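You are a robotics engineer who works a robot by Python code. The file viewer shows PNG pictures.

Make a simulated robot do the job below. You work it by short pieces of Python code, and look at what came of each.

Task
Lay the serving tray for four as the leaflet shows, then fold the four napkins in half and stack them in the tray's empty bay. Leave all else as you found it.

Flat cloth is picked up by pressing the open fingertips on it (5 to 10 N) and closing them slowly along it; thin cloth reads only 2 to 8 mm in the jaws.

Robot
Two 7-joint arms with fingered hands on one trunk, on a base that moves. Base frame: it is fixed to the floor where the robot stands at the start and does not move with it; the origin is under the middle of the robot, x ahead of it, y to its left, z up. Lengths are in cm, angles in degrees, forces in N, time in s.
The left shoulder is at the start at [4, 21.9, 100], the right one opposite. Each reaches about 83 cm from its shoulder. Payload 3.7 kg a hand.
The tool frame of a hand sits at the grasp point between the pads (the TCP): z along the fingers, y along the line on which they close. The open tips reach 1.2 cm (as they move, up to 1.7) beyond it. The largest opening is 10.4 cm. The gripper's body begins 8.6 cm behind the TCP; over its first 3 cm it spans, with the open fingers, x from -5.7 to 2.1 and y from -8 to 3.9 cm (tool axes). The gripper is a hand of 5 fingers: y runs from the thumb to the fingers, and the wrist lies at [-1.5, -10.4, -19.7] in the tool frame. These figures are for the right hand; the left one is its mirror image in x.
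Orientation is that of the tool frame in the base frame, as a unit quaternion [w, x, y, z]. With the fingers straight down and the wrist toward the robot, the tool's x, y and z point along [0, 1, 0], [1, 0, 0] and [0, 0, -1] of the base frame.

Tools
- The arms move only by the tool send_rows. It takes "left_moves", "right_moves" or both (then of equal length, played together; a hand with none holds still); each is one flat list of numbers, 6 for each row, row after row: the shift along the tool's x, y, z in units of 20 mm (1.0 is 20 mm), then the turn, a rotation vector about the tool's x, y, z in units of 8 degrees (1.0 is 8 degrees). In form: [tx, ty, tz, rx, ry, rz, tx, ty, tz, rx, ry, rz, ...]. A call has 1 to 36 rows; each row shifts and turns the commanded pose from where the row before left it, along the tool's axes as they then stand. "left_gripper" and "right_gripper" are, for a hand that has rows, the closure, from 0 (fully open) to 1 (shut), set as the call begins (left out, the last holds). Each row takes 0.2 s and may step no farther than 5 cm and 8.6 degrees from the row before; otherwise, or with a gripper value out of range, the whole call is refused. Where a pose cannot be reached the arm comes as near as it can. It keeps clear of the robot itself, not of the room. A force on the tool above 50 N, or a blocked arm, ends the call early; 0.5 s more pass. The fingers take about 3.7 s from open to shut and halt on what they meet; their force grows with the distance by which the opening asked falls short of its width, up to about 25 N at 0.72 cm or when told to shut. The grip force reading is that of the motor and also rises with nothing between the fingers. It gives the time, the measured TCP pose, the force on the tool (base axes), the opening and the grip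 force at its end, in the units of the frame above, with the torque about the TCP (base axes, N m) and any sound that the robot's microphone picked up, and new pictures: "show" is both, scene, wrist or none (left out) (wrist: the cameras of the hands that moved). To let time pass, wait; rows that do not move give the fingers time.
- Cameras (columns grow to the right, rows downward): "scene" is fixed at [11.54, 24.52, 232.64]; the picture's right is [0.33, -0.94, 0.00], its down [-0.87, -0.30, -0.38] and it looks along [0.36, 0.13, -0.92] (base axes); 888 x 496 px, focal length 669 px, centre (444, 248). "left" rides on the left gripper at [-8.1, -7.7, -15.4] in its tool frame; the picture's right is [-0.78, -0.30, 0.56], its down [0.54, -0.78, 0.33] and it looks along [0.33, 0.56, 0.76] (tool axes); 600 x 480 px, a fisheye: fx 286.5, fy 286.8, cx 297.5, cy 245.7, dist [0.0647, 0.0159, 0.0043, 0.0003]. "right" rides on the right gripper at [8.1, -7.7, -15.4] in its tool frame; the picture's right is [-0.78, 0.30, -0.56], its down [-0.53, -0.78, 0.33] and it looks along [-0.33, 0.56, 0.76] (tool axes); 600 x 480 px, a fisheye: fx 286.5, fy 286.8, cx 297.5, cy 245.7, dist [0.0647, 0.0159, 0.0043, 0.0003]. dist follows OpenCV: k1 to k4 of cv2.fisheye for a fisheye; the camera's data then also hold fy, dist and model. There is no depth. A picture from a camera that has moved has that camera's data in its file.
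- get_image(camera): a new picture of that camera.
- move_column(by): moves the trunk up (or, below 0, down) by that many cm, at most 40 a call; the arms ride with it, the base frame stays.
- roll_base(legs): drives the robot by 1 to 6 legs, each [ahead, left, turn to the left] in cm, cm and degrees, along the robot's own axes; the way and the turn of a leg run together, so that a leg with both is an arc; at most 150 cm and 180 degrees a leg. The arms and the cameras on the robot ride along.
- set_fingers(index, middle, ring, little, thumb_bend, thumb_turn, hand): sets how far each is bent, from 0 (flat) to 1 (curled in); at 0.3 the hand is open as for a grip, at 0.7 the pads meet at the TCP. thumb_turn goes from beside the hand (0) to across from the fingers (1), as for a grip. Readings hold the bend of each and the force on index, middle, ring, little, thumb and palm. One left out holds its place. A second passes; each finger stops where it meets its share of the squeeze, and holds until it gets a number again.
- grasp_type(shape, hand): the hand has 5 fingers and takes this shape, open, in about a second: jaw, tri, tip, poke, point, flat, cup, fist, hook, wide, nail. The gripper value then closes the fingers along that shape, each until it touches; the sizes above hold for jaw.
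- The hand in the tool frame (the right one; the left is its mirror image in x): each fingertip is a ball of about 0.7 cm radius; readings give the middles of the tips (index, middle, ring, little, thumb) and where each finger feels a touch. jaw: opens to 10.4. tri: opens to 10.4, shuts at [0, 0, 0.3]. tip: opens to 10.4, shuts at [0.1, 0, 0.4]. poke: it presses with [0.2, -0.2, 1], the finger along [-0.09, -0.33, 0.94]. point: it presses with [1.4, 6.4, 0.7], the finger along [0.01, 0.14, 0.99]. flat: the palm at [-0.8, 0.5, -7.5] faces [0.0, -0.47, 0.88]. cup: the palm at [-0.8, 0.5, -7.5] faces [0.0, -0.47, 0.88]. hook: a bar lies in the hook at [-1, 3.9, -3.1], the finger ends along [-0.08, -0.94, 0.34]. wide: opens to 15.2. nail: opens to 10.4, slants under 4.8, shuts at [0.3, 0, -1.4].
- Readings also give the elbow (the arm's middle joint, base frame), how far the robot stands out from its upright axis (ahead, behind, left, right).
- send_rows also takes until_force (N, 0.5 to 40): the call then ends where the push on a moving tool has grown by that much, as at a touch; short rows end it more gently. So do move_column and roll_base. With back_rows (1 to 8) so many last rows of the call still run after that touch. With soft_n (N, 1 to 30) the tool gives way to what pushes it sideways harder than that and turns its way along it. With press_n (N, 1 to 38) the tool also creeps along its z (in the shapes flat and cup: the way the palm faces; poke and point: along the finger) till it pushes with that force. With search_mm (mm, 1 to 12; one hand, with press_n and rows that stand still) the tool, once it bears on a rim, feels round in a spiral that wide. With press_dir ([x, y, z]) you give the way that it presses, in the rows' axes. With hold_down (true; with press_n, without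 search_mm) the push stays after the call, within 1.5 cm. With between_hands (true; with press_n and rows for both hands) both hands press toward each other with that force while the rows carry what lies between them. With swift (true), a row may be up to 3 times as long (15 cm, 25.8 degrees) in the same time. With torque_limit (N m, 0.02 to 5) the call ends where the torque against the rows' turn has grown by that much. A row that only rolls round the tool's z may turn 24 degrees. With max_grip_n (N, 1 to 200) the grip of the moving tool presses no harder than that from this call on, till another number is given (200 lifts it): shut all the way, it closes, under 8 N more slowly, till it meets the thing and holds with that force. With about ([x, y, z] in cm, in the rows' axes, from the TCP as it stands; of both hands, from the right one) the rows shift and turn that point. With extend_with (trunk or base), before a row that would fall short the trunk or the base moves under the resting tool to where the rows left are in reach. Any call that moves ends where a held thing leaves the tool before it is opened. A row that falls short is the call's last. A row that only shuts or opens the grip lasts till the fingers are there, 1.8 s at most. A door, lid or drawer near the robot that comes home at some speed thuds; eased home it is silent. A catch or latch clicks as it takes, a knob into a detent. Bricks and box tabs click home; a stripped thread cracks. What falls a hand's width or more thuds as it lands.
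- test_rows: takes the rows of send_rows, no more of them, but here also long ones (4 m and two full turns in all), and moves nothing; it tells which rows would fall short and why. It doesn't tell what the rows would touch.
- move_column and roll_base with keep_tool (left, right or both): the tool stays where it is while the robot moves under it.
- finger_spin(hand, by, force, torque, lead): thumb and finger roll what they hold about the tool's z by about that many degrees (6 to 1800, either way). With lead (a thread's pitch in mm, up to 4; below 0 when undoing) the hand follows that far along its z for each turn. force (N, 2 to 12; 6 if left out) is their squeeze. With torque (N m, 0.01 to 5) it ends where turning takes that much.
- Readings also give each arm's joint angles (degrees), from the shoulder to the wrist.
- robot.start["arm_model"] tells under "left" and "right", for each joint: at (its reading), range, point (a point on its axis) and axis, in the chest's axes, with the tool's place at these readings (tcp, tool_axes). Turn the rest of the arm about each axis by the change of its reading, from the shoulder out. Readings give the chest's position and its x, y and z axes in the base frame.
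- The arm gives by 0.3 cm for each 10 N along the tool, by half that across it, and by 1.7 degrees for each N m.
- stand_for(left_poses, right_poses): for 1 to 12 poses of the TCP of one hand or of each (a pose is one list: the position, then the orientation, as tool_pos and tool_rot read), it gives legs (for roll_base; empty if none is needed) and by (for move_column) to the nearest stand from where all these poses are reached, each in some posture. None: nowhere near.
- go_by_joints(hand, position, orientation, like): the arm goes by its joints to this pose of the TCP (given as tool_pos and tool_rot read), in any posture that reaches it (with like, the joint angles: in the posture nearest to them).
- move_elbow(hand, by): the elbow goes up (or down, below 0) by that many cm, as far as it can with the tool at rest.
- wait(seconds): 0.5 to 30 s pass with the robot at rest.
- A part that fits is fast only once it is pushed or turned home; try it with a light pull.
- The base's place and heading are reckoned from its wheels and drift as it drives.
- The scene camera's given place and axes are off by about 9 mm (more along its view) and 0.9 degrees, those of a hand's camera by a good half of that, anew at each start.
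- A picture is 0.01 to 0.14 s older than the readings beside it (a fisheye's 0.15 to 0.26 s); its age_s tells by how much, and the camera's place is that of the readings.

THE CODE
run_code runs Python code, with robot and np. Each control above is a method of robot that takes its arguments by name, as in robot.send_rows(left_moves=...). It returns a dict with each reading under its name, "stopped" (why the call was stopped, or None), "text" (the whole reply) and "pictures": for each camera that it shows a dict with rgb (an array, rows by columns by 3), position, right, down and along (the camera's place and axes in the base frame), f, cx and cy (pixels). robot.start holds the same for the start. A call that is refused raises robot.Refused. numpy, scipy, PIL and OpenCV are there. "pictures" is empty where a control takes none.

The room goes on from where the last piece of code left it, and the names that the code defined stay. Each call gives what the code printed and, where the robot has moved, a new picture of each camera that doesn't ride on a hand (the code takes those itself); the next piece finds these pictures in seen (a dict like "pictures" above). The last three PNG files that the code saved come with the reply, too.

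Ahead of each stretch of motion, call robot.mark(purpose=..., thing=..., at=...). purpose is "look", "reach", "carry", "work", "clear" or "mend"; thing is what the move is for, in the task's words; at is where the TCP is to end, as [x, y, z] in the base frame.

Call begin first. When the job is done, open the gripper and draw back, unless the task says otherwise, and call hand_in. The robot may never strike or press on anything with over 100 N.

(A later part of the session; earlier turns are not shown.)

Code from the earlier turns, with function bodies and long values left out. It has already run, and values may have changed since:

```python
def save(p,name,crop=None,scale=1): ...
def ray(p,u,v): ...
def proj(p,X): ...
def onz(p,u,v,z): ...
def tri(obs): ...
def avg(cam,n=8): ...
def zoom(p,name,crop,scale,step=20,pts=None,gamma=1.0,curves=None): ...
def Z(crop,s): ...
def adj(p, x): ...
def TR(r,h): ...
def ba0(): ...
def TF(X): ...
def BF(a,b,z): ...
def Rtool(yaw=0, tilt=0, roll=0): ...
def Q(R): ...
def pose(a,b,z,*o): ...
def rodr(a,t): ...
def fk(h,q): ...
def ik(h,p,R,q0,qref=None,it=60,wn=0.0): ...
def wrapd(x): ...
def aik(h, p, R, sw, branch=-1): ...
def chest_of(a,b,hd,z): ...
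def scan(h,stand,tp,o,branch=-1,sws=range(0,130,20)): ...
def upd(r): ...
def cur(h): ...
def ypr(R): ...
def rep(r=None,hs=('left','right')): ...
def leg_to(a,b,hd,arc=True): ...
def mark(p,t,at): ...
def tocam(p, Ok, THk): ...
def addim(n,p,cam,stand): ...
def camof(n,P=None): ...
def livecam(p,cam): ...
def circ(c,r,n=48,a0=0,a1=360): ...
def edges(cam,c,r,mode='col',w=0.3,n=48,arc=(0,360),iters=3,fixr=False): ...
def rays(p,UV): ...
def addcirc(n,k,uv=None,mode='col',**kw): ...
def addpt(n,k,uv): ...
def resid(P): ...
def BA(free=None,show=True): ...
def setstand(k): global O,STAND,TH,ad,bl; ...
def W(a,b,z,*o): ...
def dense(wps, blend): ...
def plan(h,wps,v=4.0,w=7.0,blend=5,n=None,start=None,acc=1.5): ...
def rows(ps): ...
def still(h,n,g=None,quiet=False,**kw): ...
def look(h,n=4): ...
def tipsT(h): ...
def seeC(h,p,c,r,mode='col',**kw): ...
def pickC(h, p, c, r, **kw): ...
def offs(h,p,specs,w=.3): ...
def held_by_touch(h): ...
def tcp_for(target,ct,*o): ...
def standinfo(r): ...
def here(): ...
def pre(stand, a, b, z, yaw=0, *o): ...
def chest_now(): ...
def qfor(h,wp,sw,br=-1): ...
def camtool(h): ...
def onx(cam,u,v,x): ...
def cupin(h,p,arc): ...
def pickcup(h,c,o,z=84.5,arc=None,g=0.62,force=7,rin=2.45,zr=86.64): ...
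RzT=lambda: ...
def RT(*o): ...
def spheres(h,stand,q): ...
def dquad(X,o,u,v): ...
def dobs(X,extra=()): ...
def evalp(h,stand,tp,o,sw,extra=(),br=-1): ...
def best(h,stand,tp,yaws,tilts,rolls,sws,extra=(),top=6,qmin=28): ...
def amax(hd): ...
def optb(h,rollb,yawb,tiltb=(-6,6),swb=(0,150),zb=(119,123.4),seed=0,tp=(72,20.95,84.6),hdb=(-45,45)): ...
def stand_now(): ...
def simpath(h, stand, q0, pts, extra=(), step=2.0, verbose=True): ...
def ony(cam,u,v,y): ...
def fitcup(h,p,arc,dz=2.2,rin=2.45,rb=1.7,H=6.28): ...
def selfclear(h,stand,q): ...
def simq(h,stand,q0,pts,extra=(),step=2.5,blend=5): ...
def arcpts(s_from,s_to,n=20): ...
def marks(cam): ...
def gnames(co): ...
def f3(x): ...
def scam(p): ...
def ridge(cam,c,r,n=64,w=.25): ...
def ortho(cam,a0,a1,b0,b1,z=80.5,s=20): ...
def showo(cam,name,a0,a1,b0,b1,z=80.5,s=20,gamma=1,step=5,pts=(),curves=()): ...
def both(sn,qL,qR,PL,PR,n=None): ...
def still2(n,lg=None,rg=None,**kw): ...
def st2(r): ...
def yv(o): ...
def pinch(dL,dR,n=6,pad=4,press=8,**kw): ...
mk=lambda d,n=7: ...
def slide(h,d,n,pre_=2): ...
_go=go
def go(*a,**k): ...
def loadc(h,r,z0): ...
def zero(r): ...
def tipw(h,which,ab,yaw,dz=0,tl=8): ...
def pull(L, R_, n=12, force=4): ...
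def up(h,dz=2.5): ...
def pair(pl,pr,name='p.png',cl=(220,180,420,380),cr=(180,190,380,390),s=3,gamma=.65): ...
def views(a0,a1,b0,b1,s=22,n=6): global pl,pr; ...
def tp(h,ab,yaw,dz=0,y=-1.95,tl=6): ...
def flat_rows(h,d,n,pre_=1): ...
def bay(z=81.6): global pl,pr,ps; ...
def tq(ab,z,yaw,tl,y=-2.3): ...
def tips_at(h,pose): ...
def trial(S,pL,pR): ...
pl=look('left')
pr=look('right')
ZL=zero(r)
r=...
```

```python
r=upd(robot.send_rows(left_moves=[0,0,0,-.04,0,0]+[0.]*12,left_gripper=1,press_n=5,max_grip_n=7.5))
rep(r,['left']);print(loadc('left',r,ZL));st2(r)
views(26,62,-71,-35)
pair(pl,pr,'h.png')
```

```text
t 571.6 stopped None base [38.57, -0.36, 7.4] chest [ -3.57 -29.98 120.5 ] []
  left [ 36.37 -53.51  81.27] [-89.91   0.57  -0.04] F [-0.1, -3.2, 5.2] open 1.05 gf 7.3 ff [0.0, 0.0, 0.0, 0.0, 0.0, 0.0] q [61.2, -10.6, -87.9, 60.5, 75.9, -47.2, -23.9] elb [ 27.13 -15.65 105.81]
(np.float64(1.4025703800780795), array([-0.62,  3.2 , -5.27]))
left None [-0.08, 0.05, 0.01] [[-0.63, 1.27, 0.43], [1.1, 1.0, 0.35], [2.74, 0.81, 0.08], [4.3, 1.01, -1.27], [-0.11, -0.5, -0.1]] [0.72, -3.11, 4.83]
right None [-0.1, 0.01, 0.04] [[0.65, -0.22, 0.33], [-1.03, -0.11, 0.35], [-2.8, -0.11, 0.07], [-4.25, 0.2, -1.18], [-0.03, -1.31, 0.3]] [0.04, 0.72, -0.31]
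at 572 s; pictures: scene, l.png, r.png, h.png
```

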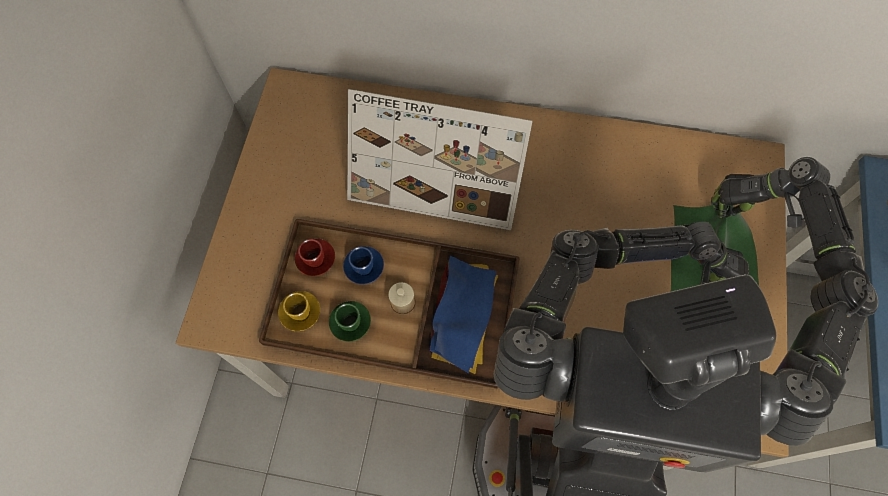

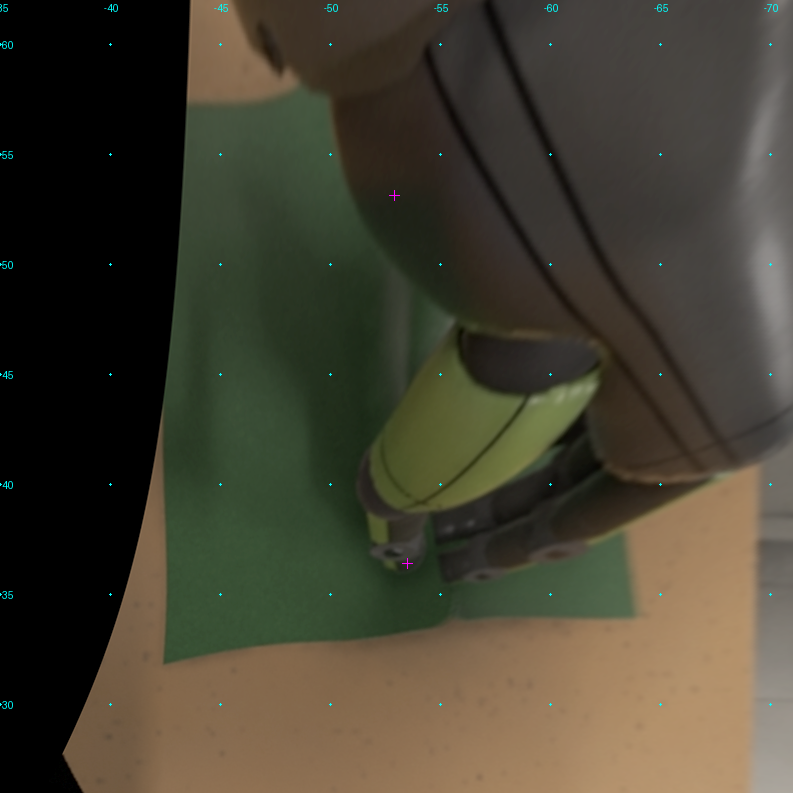

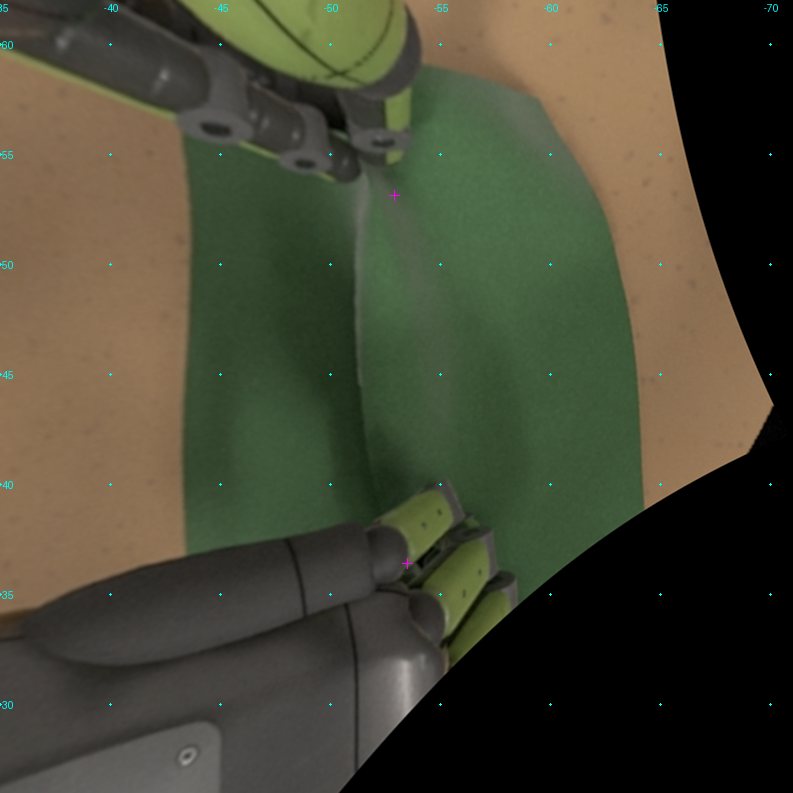

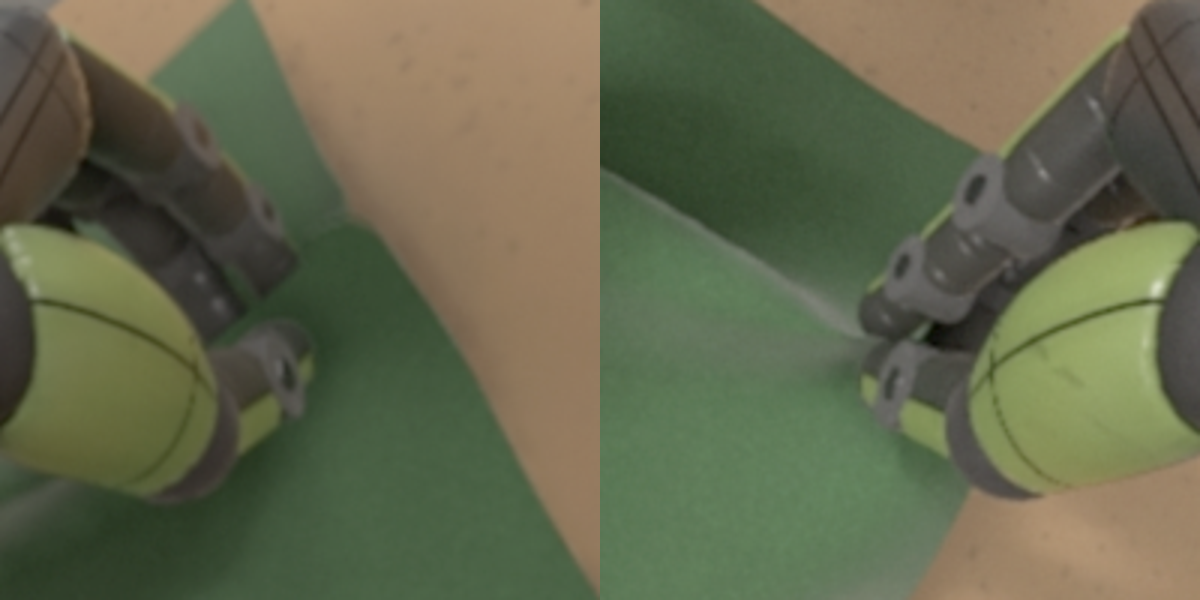

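```python
mark('work','fold the green napkin',(36.3,-53,85))
r=_go(left=[W(36.35,-53.4,82.6,-90,1,0),W(36.2,-53.0,85.2,-90,1.5,0)],v=0.45,acc=0.2,blend=1,max_grip_n=6.5)
st2(r)
views(26,62,-71,-35)
pair(pl,pr,'h.png')
```

```text
t 574.7 stopped None base [38.57, -0.36, 7.4] chest [ -3.52 -29.94 120.5 ] []
  left [ 36.24 -52.81  84.95] [-89.91   0.84   0.52] F [0.2, -0.2, -0.1] open 0.73 gf 7.0 ff [0.1, 0.0, 0.0, 0.1, 0.0, 0.0] q [64.4, -7.7, -86.4, 68.1, 74.5, -50.3, -18.6] elb [ 28.24 -14.06 107.2 ]
left None [0.05, 0.05, -0.02] [[-0.65, 0.91, 0.34], [1.11, 0.73, 0.32], [2.7, 0.49, -0.06], [4.37, 0.6, -1.2], [0.01, -0.61, 0.04]] None
right None [-0.09, 0.0, 0.04] [[0.65, -0.22, 0.33], [-1.03, -0.11, 0.35], [-2.8, -0.11, 0.07], [-4.25, 0.2, -1.18], [-0.03, -1.31, 0.3]] None
at 575 s; pictures: scene, l.png, r.png, h.png
```

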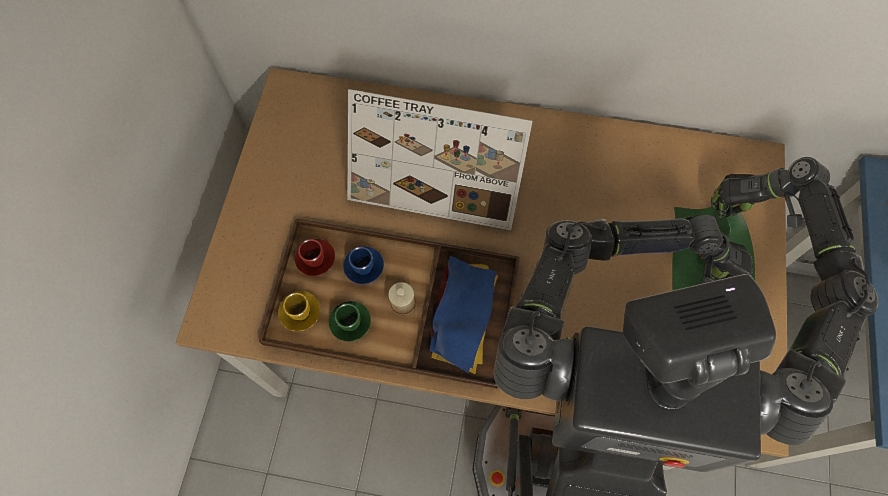

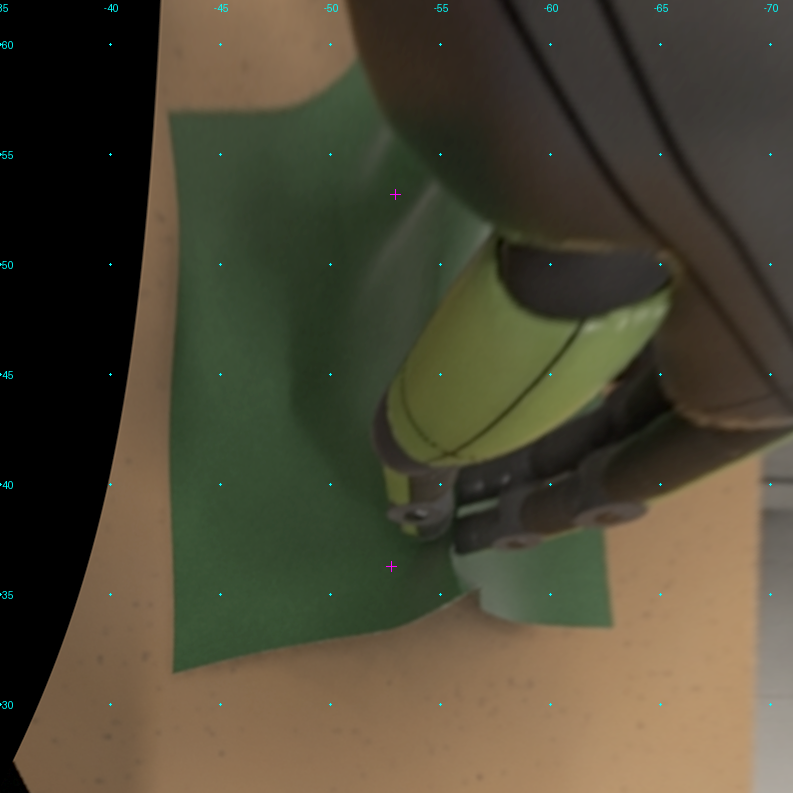

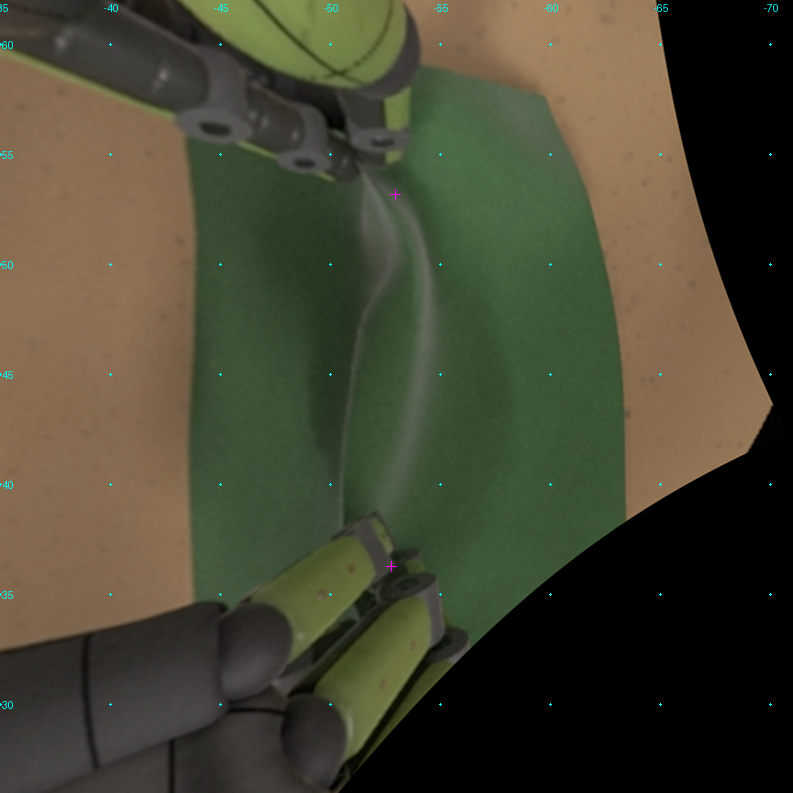

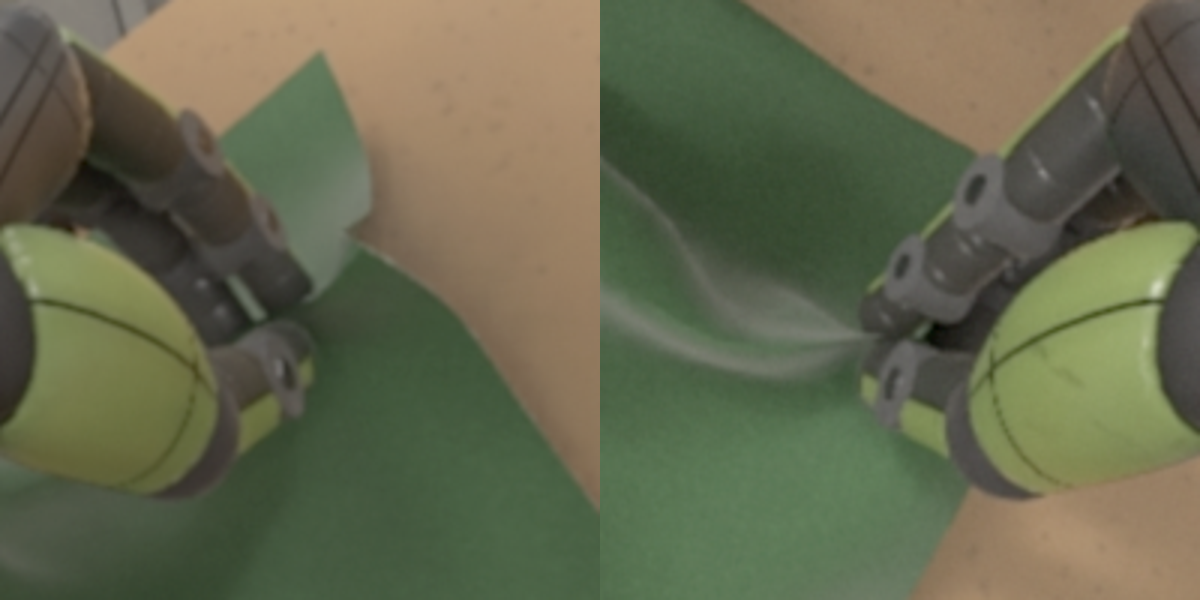

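```python
mark('mend','green napkin',(53.5,-53.6,84))
r=_go(left=[W(36.0,-52.8,85.8,-90,1,0)],right=[W(53.6,-53.8,84.0,89.7,1,0)],v=0.6,acc=0.3,blend=1,max_grip_n=6.5)
r=upd(robot.send_rows(right_moves=[0.]*6*5,right_gripper=.56))
rep(r);st2(r)
views(26,62,-71,-35)
pair(pl,pr,'h.png')
```

```text
t 576.4 stopped None base [38.57, -0.36, 7.4] chest [ -3.51 -29.93 120.5 ] []
  left [ 36.02 -52.83  85.72] [-89.79   1.27   0.03] F [0.8, -0.1, -0.4] open 0.73 gf 5.9 ff [0.0, 0.0, 0.1, 0.1, 0.0, 0.0] q [64.7, -7.3, -85.8, 69.3, 74.8, -50.8, -17.9] elb [ 28.38 -13.79 107.39]
  right [ 53.54 -53.75  83.93] [89.63  0.8  -0.05] F [-0.6, 0.7, -0.1] open 0.0 gf 6.7 ff [0.0, 0.1, 0.1, 0.1, 0.0, 0.0] q [63.9, 30.8, -63.6, 41.9, 104.4, -78.1, -89.1] elb [ 25.82 -66.38 108.99]
t 578.4 stopped None base [38.57, -0.36, 7.4] chest [ -3.51 -29.94 120.5 ] []
  left [ 36.   -52.85  85.73] [-89.79   1.27   0.03] F [0.1, -0.1, -0.4] open 0.73 gf 6.2 ff [0.0, 0.0, 0.1, 0.0, 0.1, 0.1] q [64.7, -7.3, -85.8, 69.3, 74.8, -50.8, -17.8] elb [ 28.38 -13.79 107.39]
  right [ 53.59 -53.78  83.97] [89.63  0.8  -0.05] F [-0.1, 0.8, -0.2] open 4.55 gf 0.0 ff [0.0, 0.1, 0.1, 0.0, 0.0, 0.1] q [64.0, 30.8, -63.6, 41.7, 104.4, -78.2, -89.2] elb [ 25.83 -66.28 109.  ]
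left None [0.02, 0.04, -0.01] [[-0.65, 0.91, 0.34], [1.11, 0.73, 0.32], [2.7, 0.49, -0.06], [4.37, 0.6, -1.2], [0.01, -0.61, 0.04]] [0.22, -0.04, -0.34]
right None [-0.08, 0.0, 0.03] [[0.61, 3.01, 0.39], [-1.07, 3.08, 0.35], [-2.81, 2.98, -0.04], [-4.16, 3.28, -1.18], [-0.01, -3.12, 0.29]] [-0.12, 0.72, -0.28]
at 578 s; pictures: scene, l.png, r.png, h.png
```

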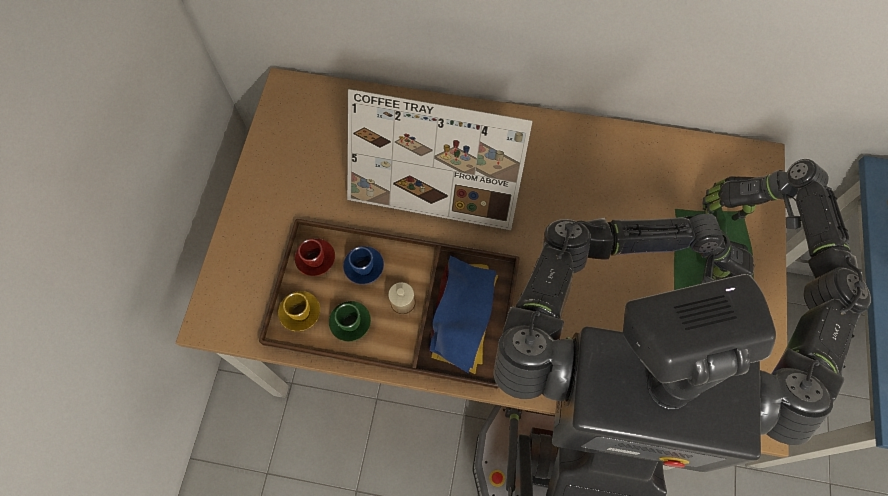

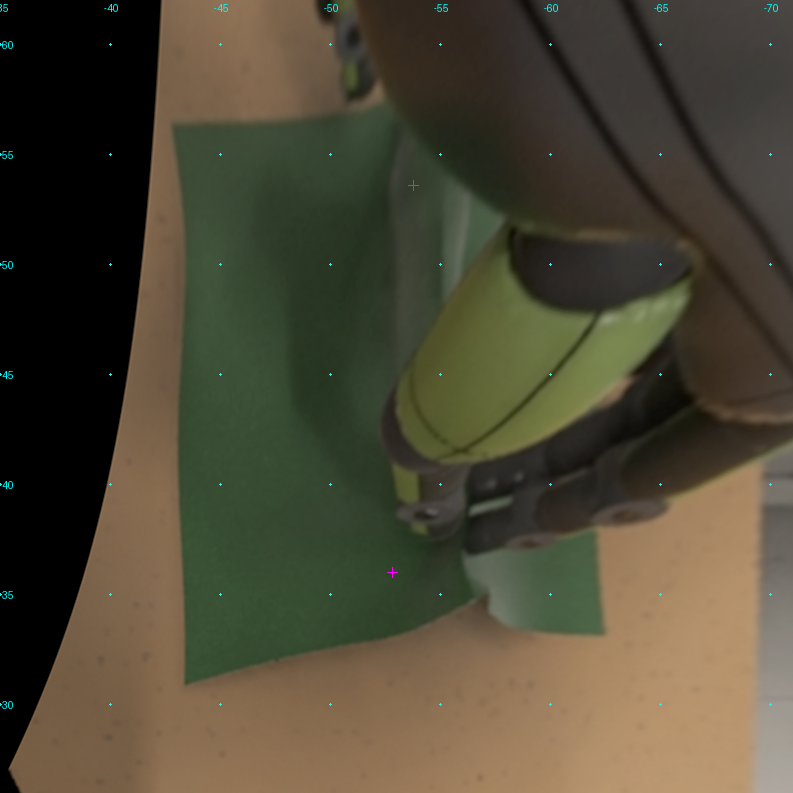

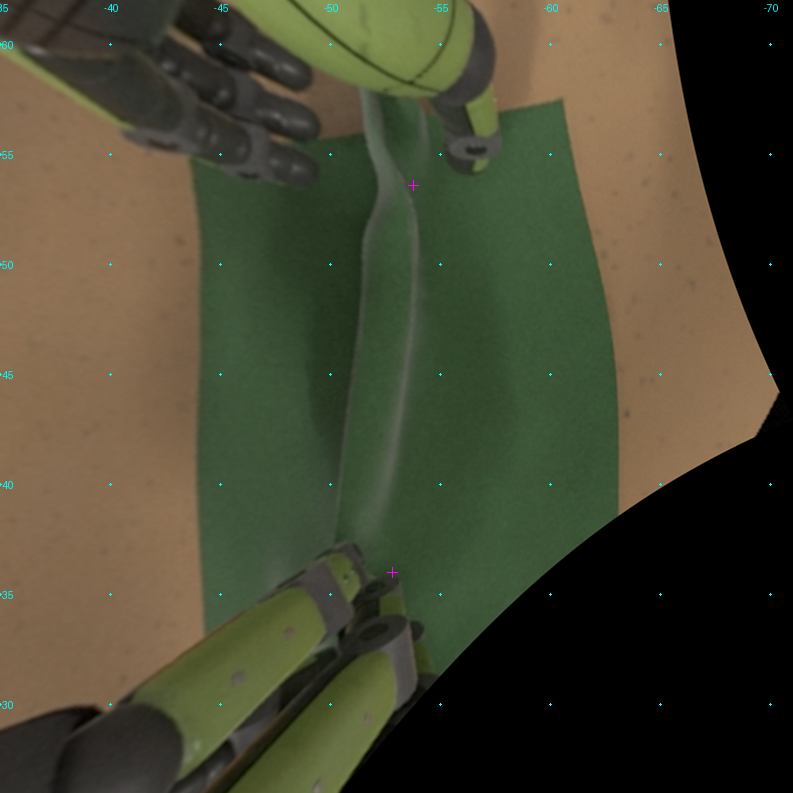

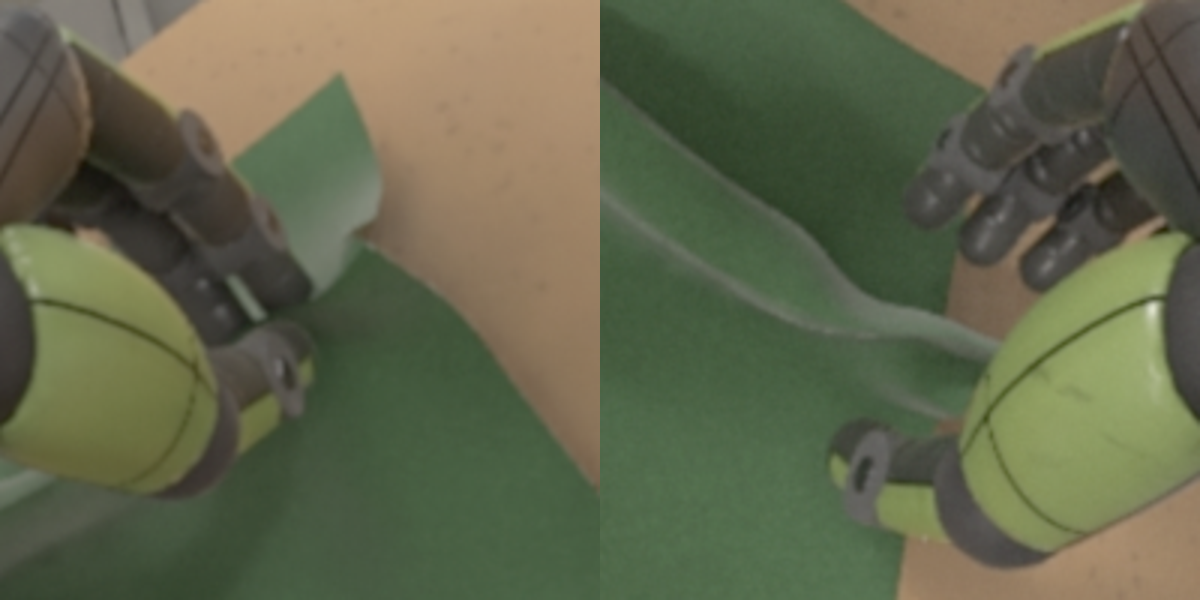

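```python
mark('mend','green napkin',(53.3,-56.3,81.6))
r=_go(right=[W(53.3,-54.2,81.8,89.7,4,0)],v=0.8,acc=0.4,blend=1,pad=1)
ZR=zero(r)
r=upd(robot.send_rows(right_moves=[0.]*18,press_n=4))
print(r['stopped'],loadc('right',r,ZR),TF(cur('right')[0]))
if not r['stopped']:
    r=upd(robot.send_rows(right_moves=flat_rows('right',(0,-2.2),7,0)+[0.]*6,right_gripper=.2,press_n=4))
rep(r,['right']);print(loadc('right',r,ZR));st2(r)
views(26,62,-71,-35)
pair(pl,pr,'h.png',cr=(130,170,380,420),cl=(200,160,450,410),s=2)
```

```text
t 579.9 stopped None base [38.57, -0.36, 7.4] chest [ -3.52 -29.94 120.5 ] []
  right [ 53.27 -54.24  81.77] [89.75  4.03  0.09] F [0.2, 0.7, -0.1] open 4.55 gf 0.1 ff [0.1, 0.0, 0.0, 0.1, 0.0, 0.0] q [62.2, 28.6, -61.5, 34.5, 106.4, -79.0, -96.0] elb [ 25.97 -65.3  108.  ]
None (np.float64(-4.078157417000144), array([-0.11,  0.21, -1.79])) [ 53.32 -54.24  81.44]
t 582.7 stopped None base [38.57, -0.36, 7.4] chest [ -3.61 -29.86 120.5 ] []
  right [ 53.47 -56.24  81.47] [89.75  3.79 -0.01] F [-0.6, 3.3, 6.0] open 8.22 gf 0.0 ff [0.0, 0.0, 0.0, 0.0, 0.1, 0.0] q [63.6, 26.9, -60.7, 26.5, 106.1, -81.5, -101.5] elb [ 26.57 -64.38 108.5 ]
(np.float64(-5.798797178779471), array([ 0.47,  3.08, -5.91]))
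left None [0.01, 0.03, -0.02] [[-0.65, 0.91, 0.34], [1.11, 0.73, 0.32], [2.7, 0.49, -0.06], [4.37, 0.6, -1.2], [0.01, -0.61, 0.04]] None
right None [-0.39, 0.0, 0.01] [[0.63, 4.91, 0.33], [-1.03, 4.84, 0.44], [-2.78, 4.88, 0.1], [-4.31, 5.03, -1.49], [0.1, -4.79, 0.28]] None
at 583 s; pictures: scene, l.png, r.png, h.png
```

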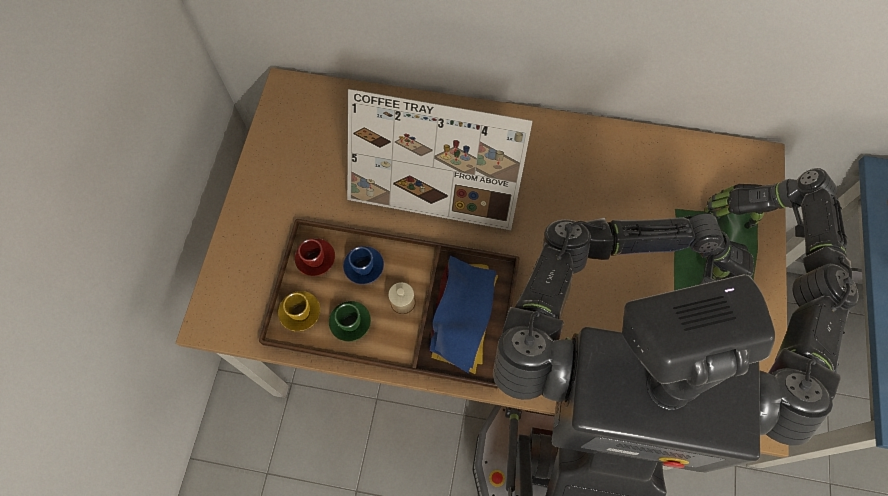

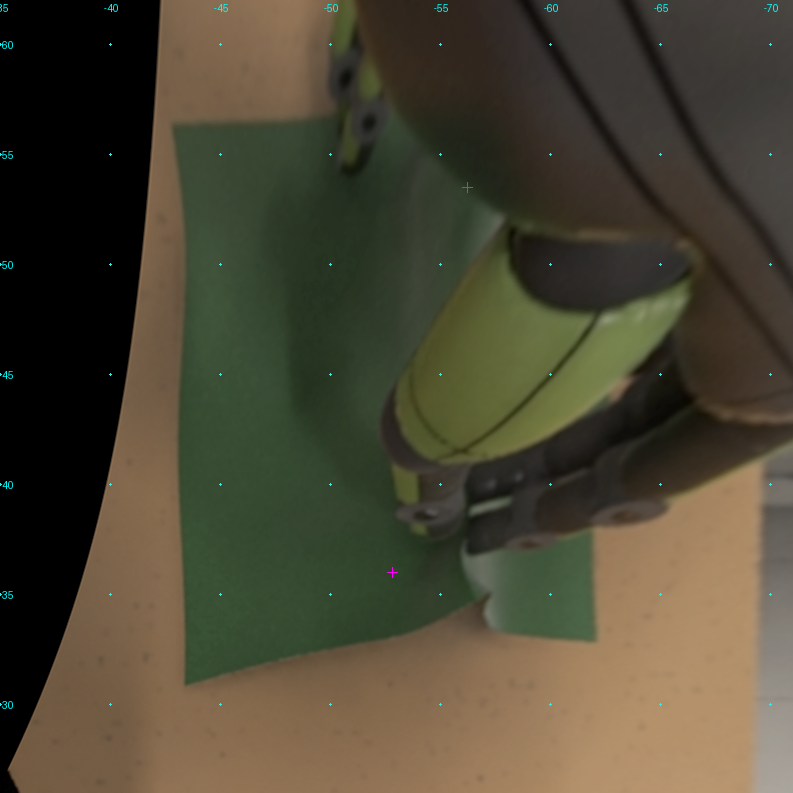

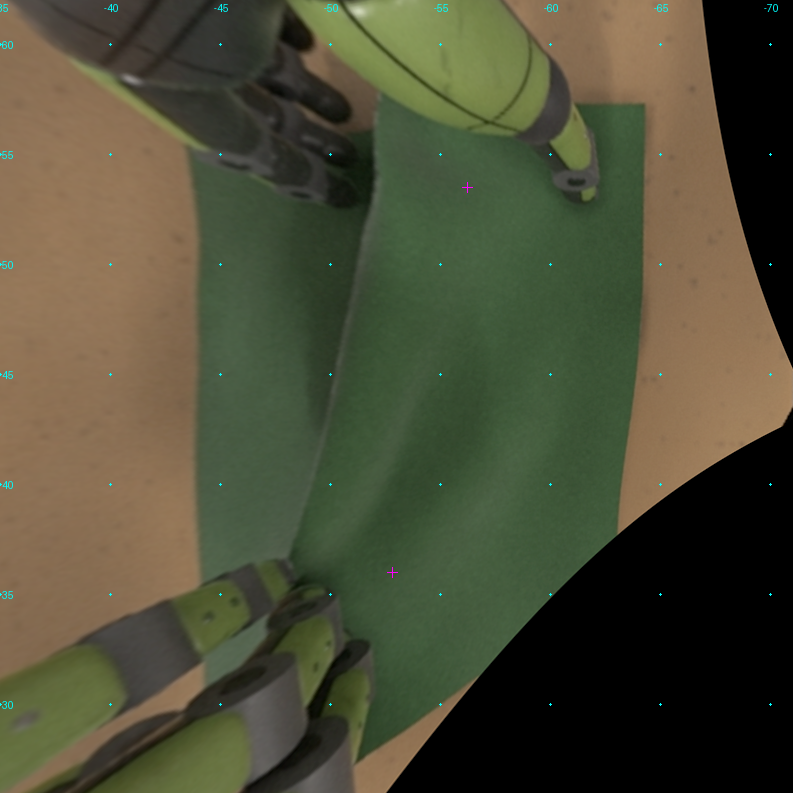

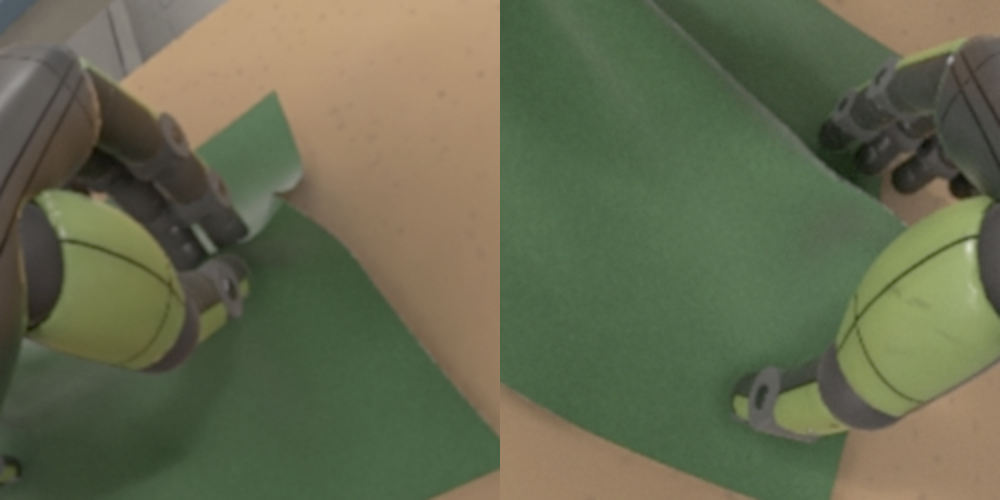

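```python
mv=flat_rows('right',(-.3,-1.1),4,0)+[0.]*6
print(robot.test_rows(right_moves=mv)['text'].split('\n')[0])
r=upd(robot.send_rows(right_moves=mv,right_gripper=0,press_n=4.5))
rep(r,['right'])
if not r['stopped']:
    r=_go(right=[up('right',1.0),W(52.8,-56.6,84.0,89.7,2,0)],v=0.8,acc=0.4,blend=.6)
views(26,62,-71,-35)
pair(pl,pr,'h.png',cr=(130,170,380,420),cl=(200,160,450,410),s=2)
```

```text
every row is in reach
t 584.2 stopped None base [38.57, -0.36, 7.4] chest [ -3.58 -29.93 120.5 ] []
  right [ 53.17 -57.59  81.24] [89.75  3.55 -0.11] F [1.6, -1.2, 7.4] open 9.73 gf 0.0 ff [0.1, 0.0, 0.0, 0.0, 0.4, 0.0] q [63.5, 27.5, -60.4, 25.5, 105.8, -82.2, -103.0] elb [ 26.43 -64.77 108.5 ]
t 586.0 stopped None base [38.57, -0.36, 7.4] chest [ -3.52 -29.95 120.52] []
  right [ 52.67 -56.46  83.69] [89.86  2.53  0.07] F [-0.1, 0.7, -0.6] open 10.29 gf 0.1 ff [0.0, 0.0, 0.1, 0.1, 0.1, 0.1] q [62.3, 32.9, -60.1, 40.2, 104.7, -80.9, -93.2] elb [ 24.99 -67.39 108.61]
at 586 s; pictures: scene, l.png, r.png, h.png
```

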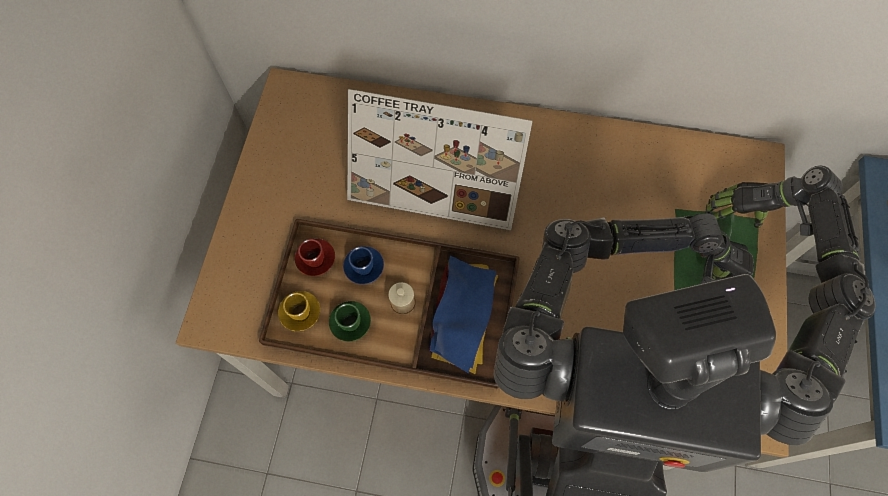

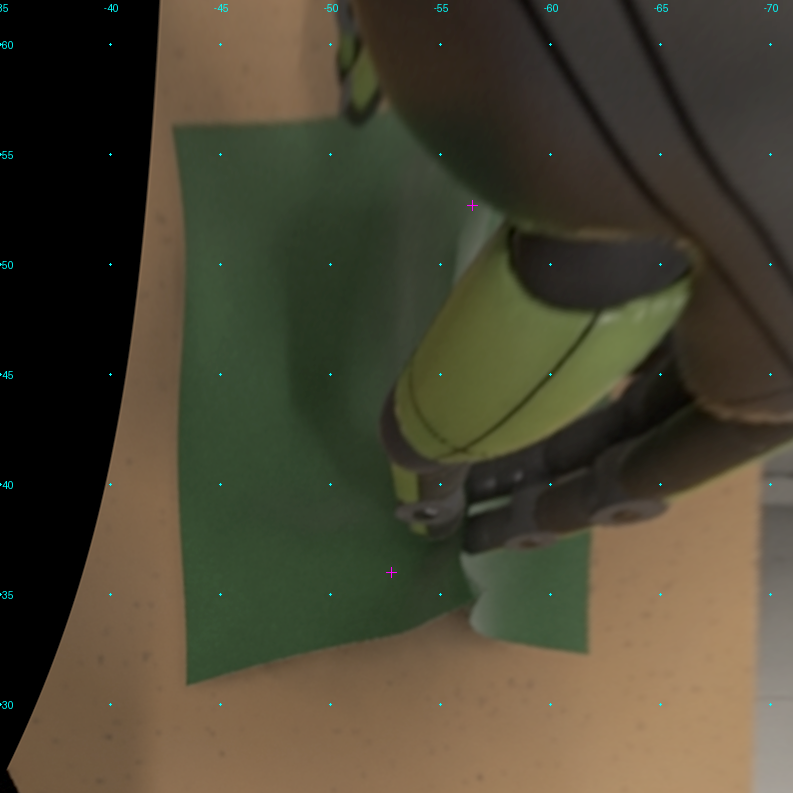

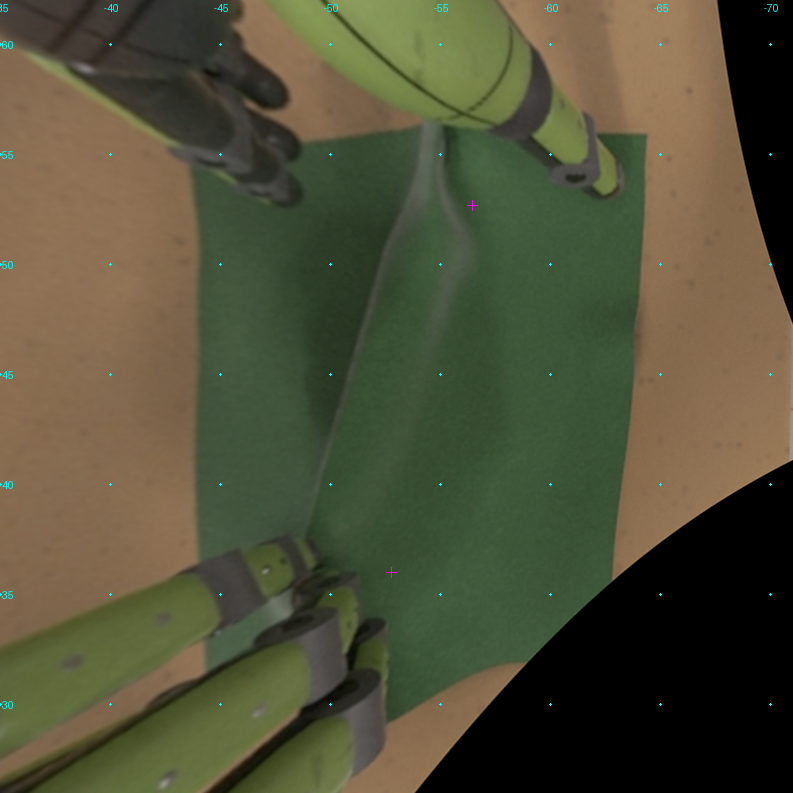

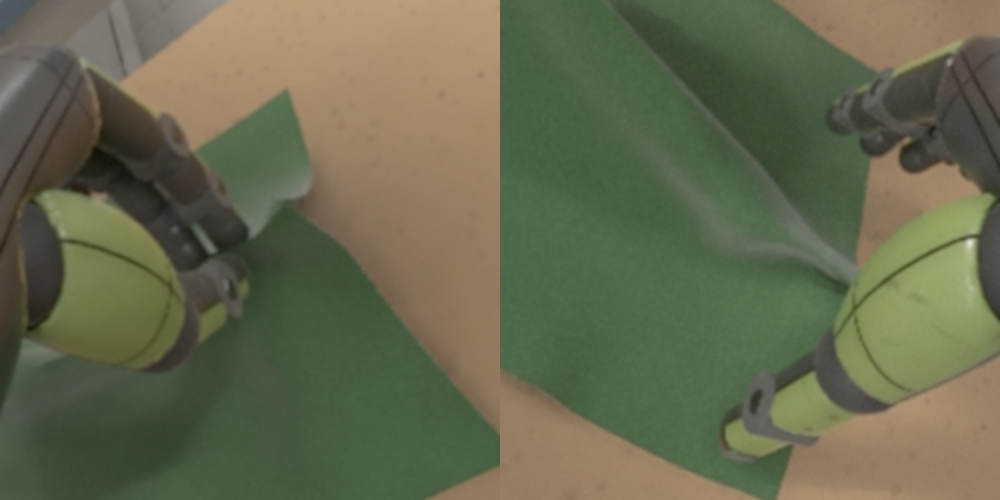

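```python
A_=W(53.0,-55.4,82.1,89.7,7,0);B_=W(52.4,-59.2,81.7,89.7,7,0)
go(right=[A_,B_],dry=True)
mark('mend','green napkin',(52.4,-59.2,81.7))
r=go(left=[W(36.5,-53.6,84.4,-90,1,0)],right=[W(53.0,-55.4,83.4,89.7,6,0),A_],rg=.5,v=0.5,acc=0.3,blend=.5,pad=2)
ZR=zero(r)
r=upd(robot.send_rows(right_moves=[0.]*24,press_n=4))
print(r['stopped'],loadc('right',r,ZR),TF(cur('right')[0]),r['right_opening'])
if not r['stopped']:
    r=upd(robot.send_rows(right_moves=flat_rows('right',(-.6,-3.8),9,0)+[0.]*6,press_n=4))
rep(r);print(loadc('right',r,ZR));st2(r)
views(26,62,-71,-35)
pair(pl,pr,'h.png',cr=(130,170,380,420),cl=(200,160,450,410),s=2)
```

```text
4 every row is in reach
t 587.7 stopped None base [38.57, -0.36, 7.4] chest [ -3.53 -29.96 120.52] []
  left [ 36.53 -53.65  84.4 ] [-90.36   1.25  -0.19] F [0.0, -0.1, 0.1] open 0.73 gf 6.8 ff [0.1, 0.1, 0.1, 0.0, 0.0, 0.1] q [63.5, -9.7, -85.5, 63.9, 76.3, -50.0, -22.3] elb [ 27.81 -15.14 106.88]
  right [ 52.98 -55.42  82.11] [89.41  6.79  0.17] F [0.2, 0.9, 0.0] open 5.18 gf 0.1 ff [0.0, 0.0, 0.0, 0.0, 0.0, 0.0] q [61.6, 28.9, -57.9, 31.4, 106.8, -81.8, -99.2] elb [ 25.74 -65.5  107.91]
None (np.float64(-3.8174768629696603), array([ 0.83, -0.32, -5.17])) [ 53.   -55.33  81.63] 5.25
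t 591.5 stopped None base [38.57, -0.36, 7.4] chest [ -3.61 -29.81 120.51] []
  left [ 36.52 -53.62  84.41] [-90.36   1.26  -0.08] F [0.0, -0.1, 0.1] open 0.73 gf 6.8 ff [0.0, 0.0, 0.0, 0.1, 0.0, 0.0] q [63.4, -9.9, -85.6, 63.6, 76.3, -50.0, -22.5] elb [ 27.79 -15.23 106.9 ]
  right [ 52.65 -58.87  81.72] [89.53  6.67  0.06] F [-0.5, 5.6, 7.4] open 5.46 gf 0.1 ff [0.1, 0.0, 0.0, 0.0, 0.4, 0.1] q [63.9, 27.1, -56.8, 19.6, 106.1, -86.0, -107.7] elb [ 26.66 -64.58 108.82]
(np.float64(-3.636468236518377), array([ 0.14,  5.58, -6.8 ]))
left None [0.04, 0.02, -0.01] [[-0.65, 0.91, 0.34], [1.11, 0.73, 0.32], [2.7, 0.49, -0.06], [4.37, 0.6, -1.2], [0.01, -0.61, 0.04]] None
right None [-0.29, -0.04, 0.02] [[0.6, 3.28, 0.42], [-1.11, 3.29, 0.49], [-2.82, 3.37, -0.04], [-4.33, 3.63, -1.29], [0.1, -3.36, 0.43]] None
at 592 s; pictures: scene, l.png, r.png, h.png
```

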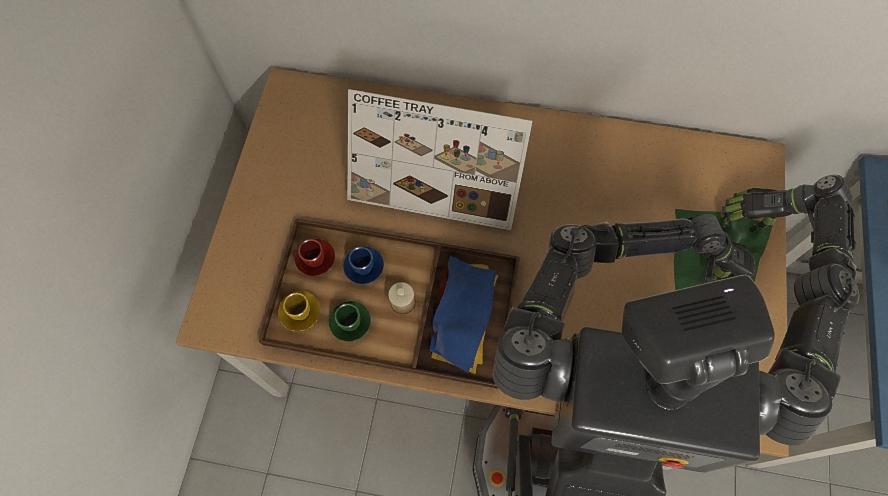

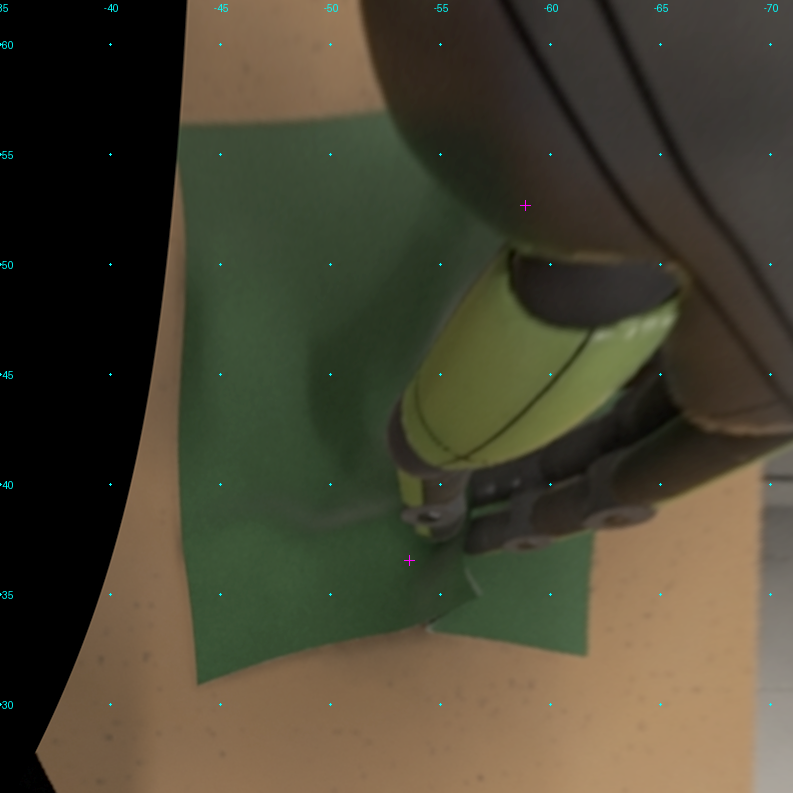

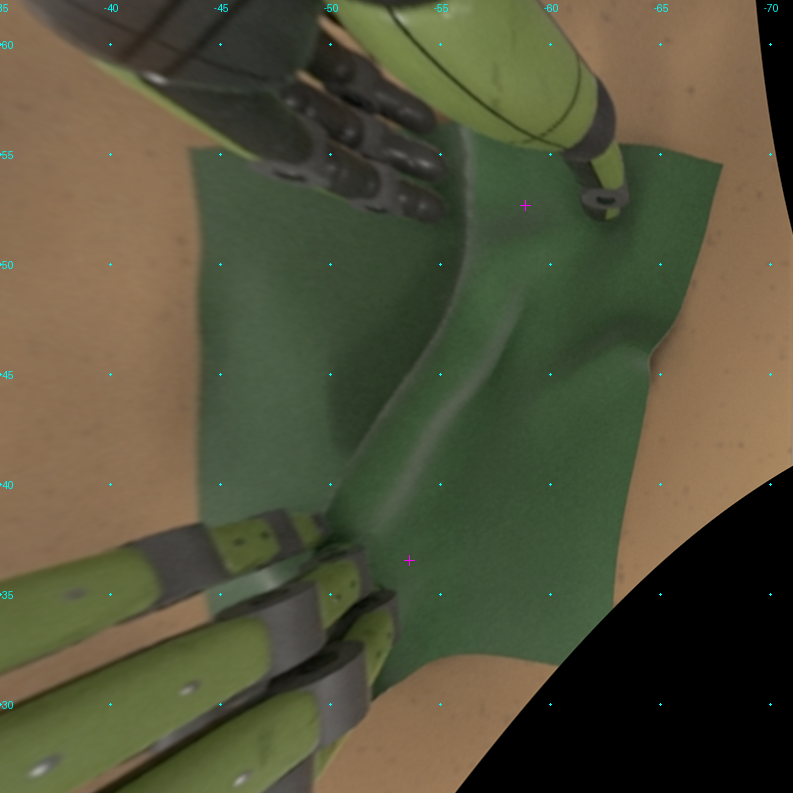

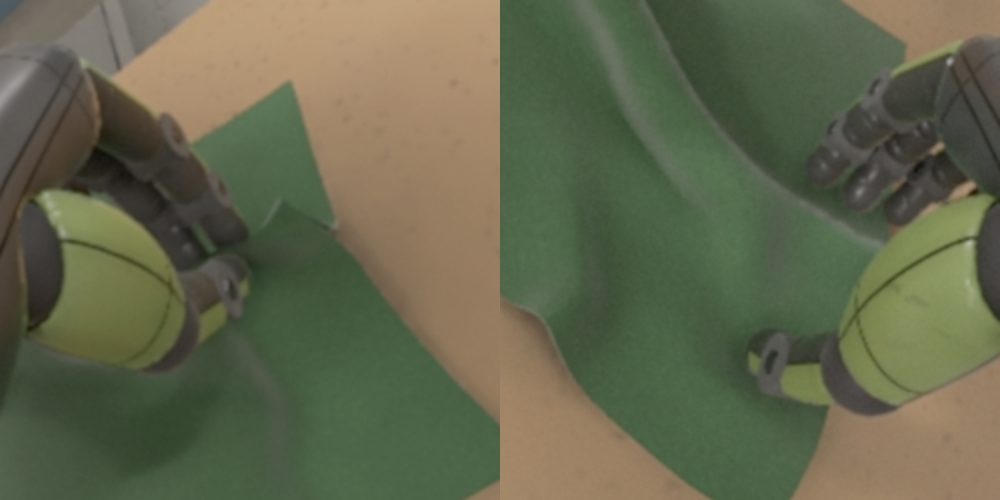

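```python
mark('reach','green napkin',(52.4,-55,83.6))
r=go(right=[up('right',1.6),W(52.3,-57.5,84.0,89.7,3,0),W(52.3,-55.0,83.8,89.7,.6,0)],rg=.48,v=0.9,acc=0.4,blend=.6)
views(26,62,-71,-35)
pair(pl,pr,'h.png',cr=(130,170,380,420),cl=(200,160,450,410),s=2)
```

```text
t 593.5 stopped None base [38.57, -0.36, 7.4] chest [ -3.52 -29.96 120.5 ] []
  right [ 52.06 -55.22  83.48] [89.63  1.04  0.17] F [0.2, 0.7, -0.2] open 5.46 gf 0.1 ff [0.0, 0.1, 0.0, 0.1, 0.0, 0.0] q [60.1, 33.8, -58.3, 46.6, 101.2, -79.4, -88.2] elb [ 24.31 -67.92 107.89]
at 594 s; pictures: scene, l.png, r.png, h.png
```

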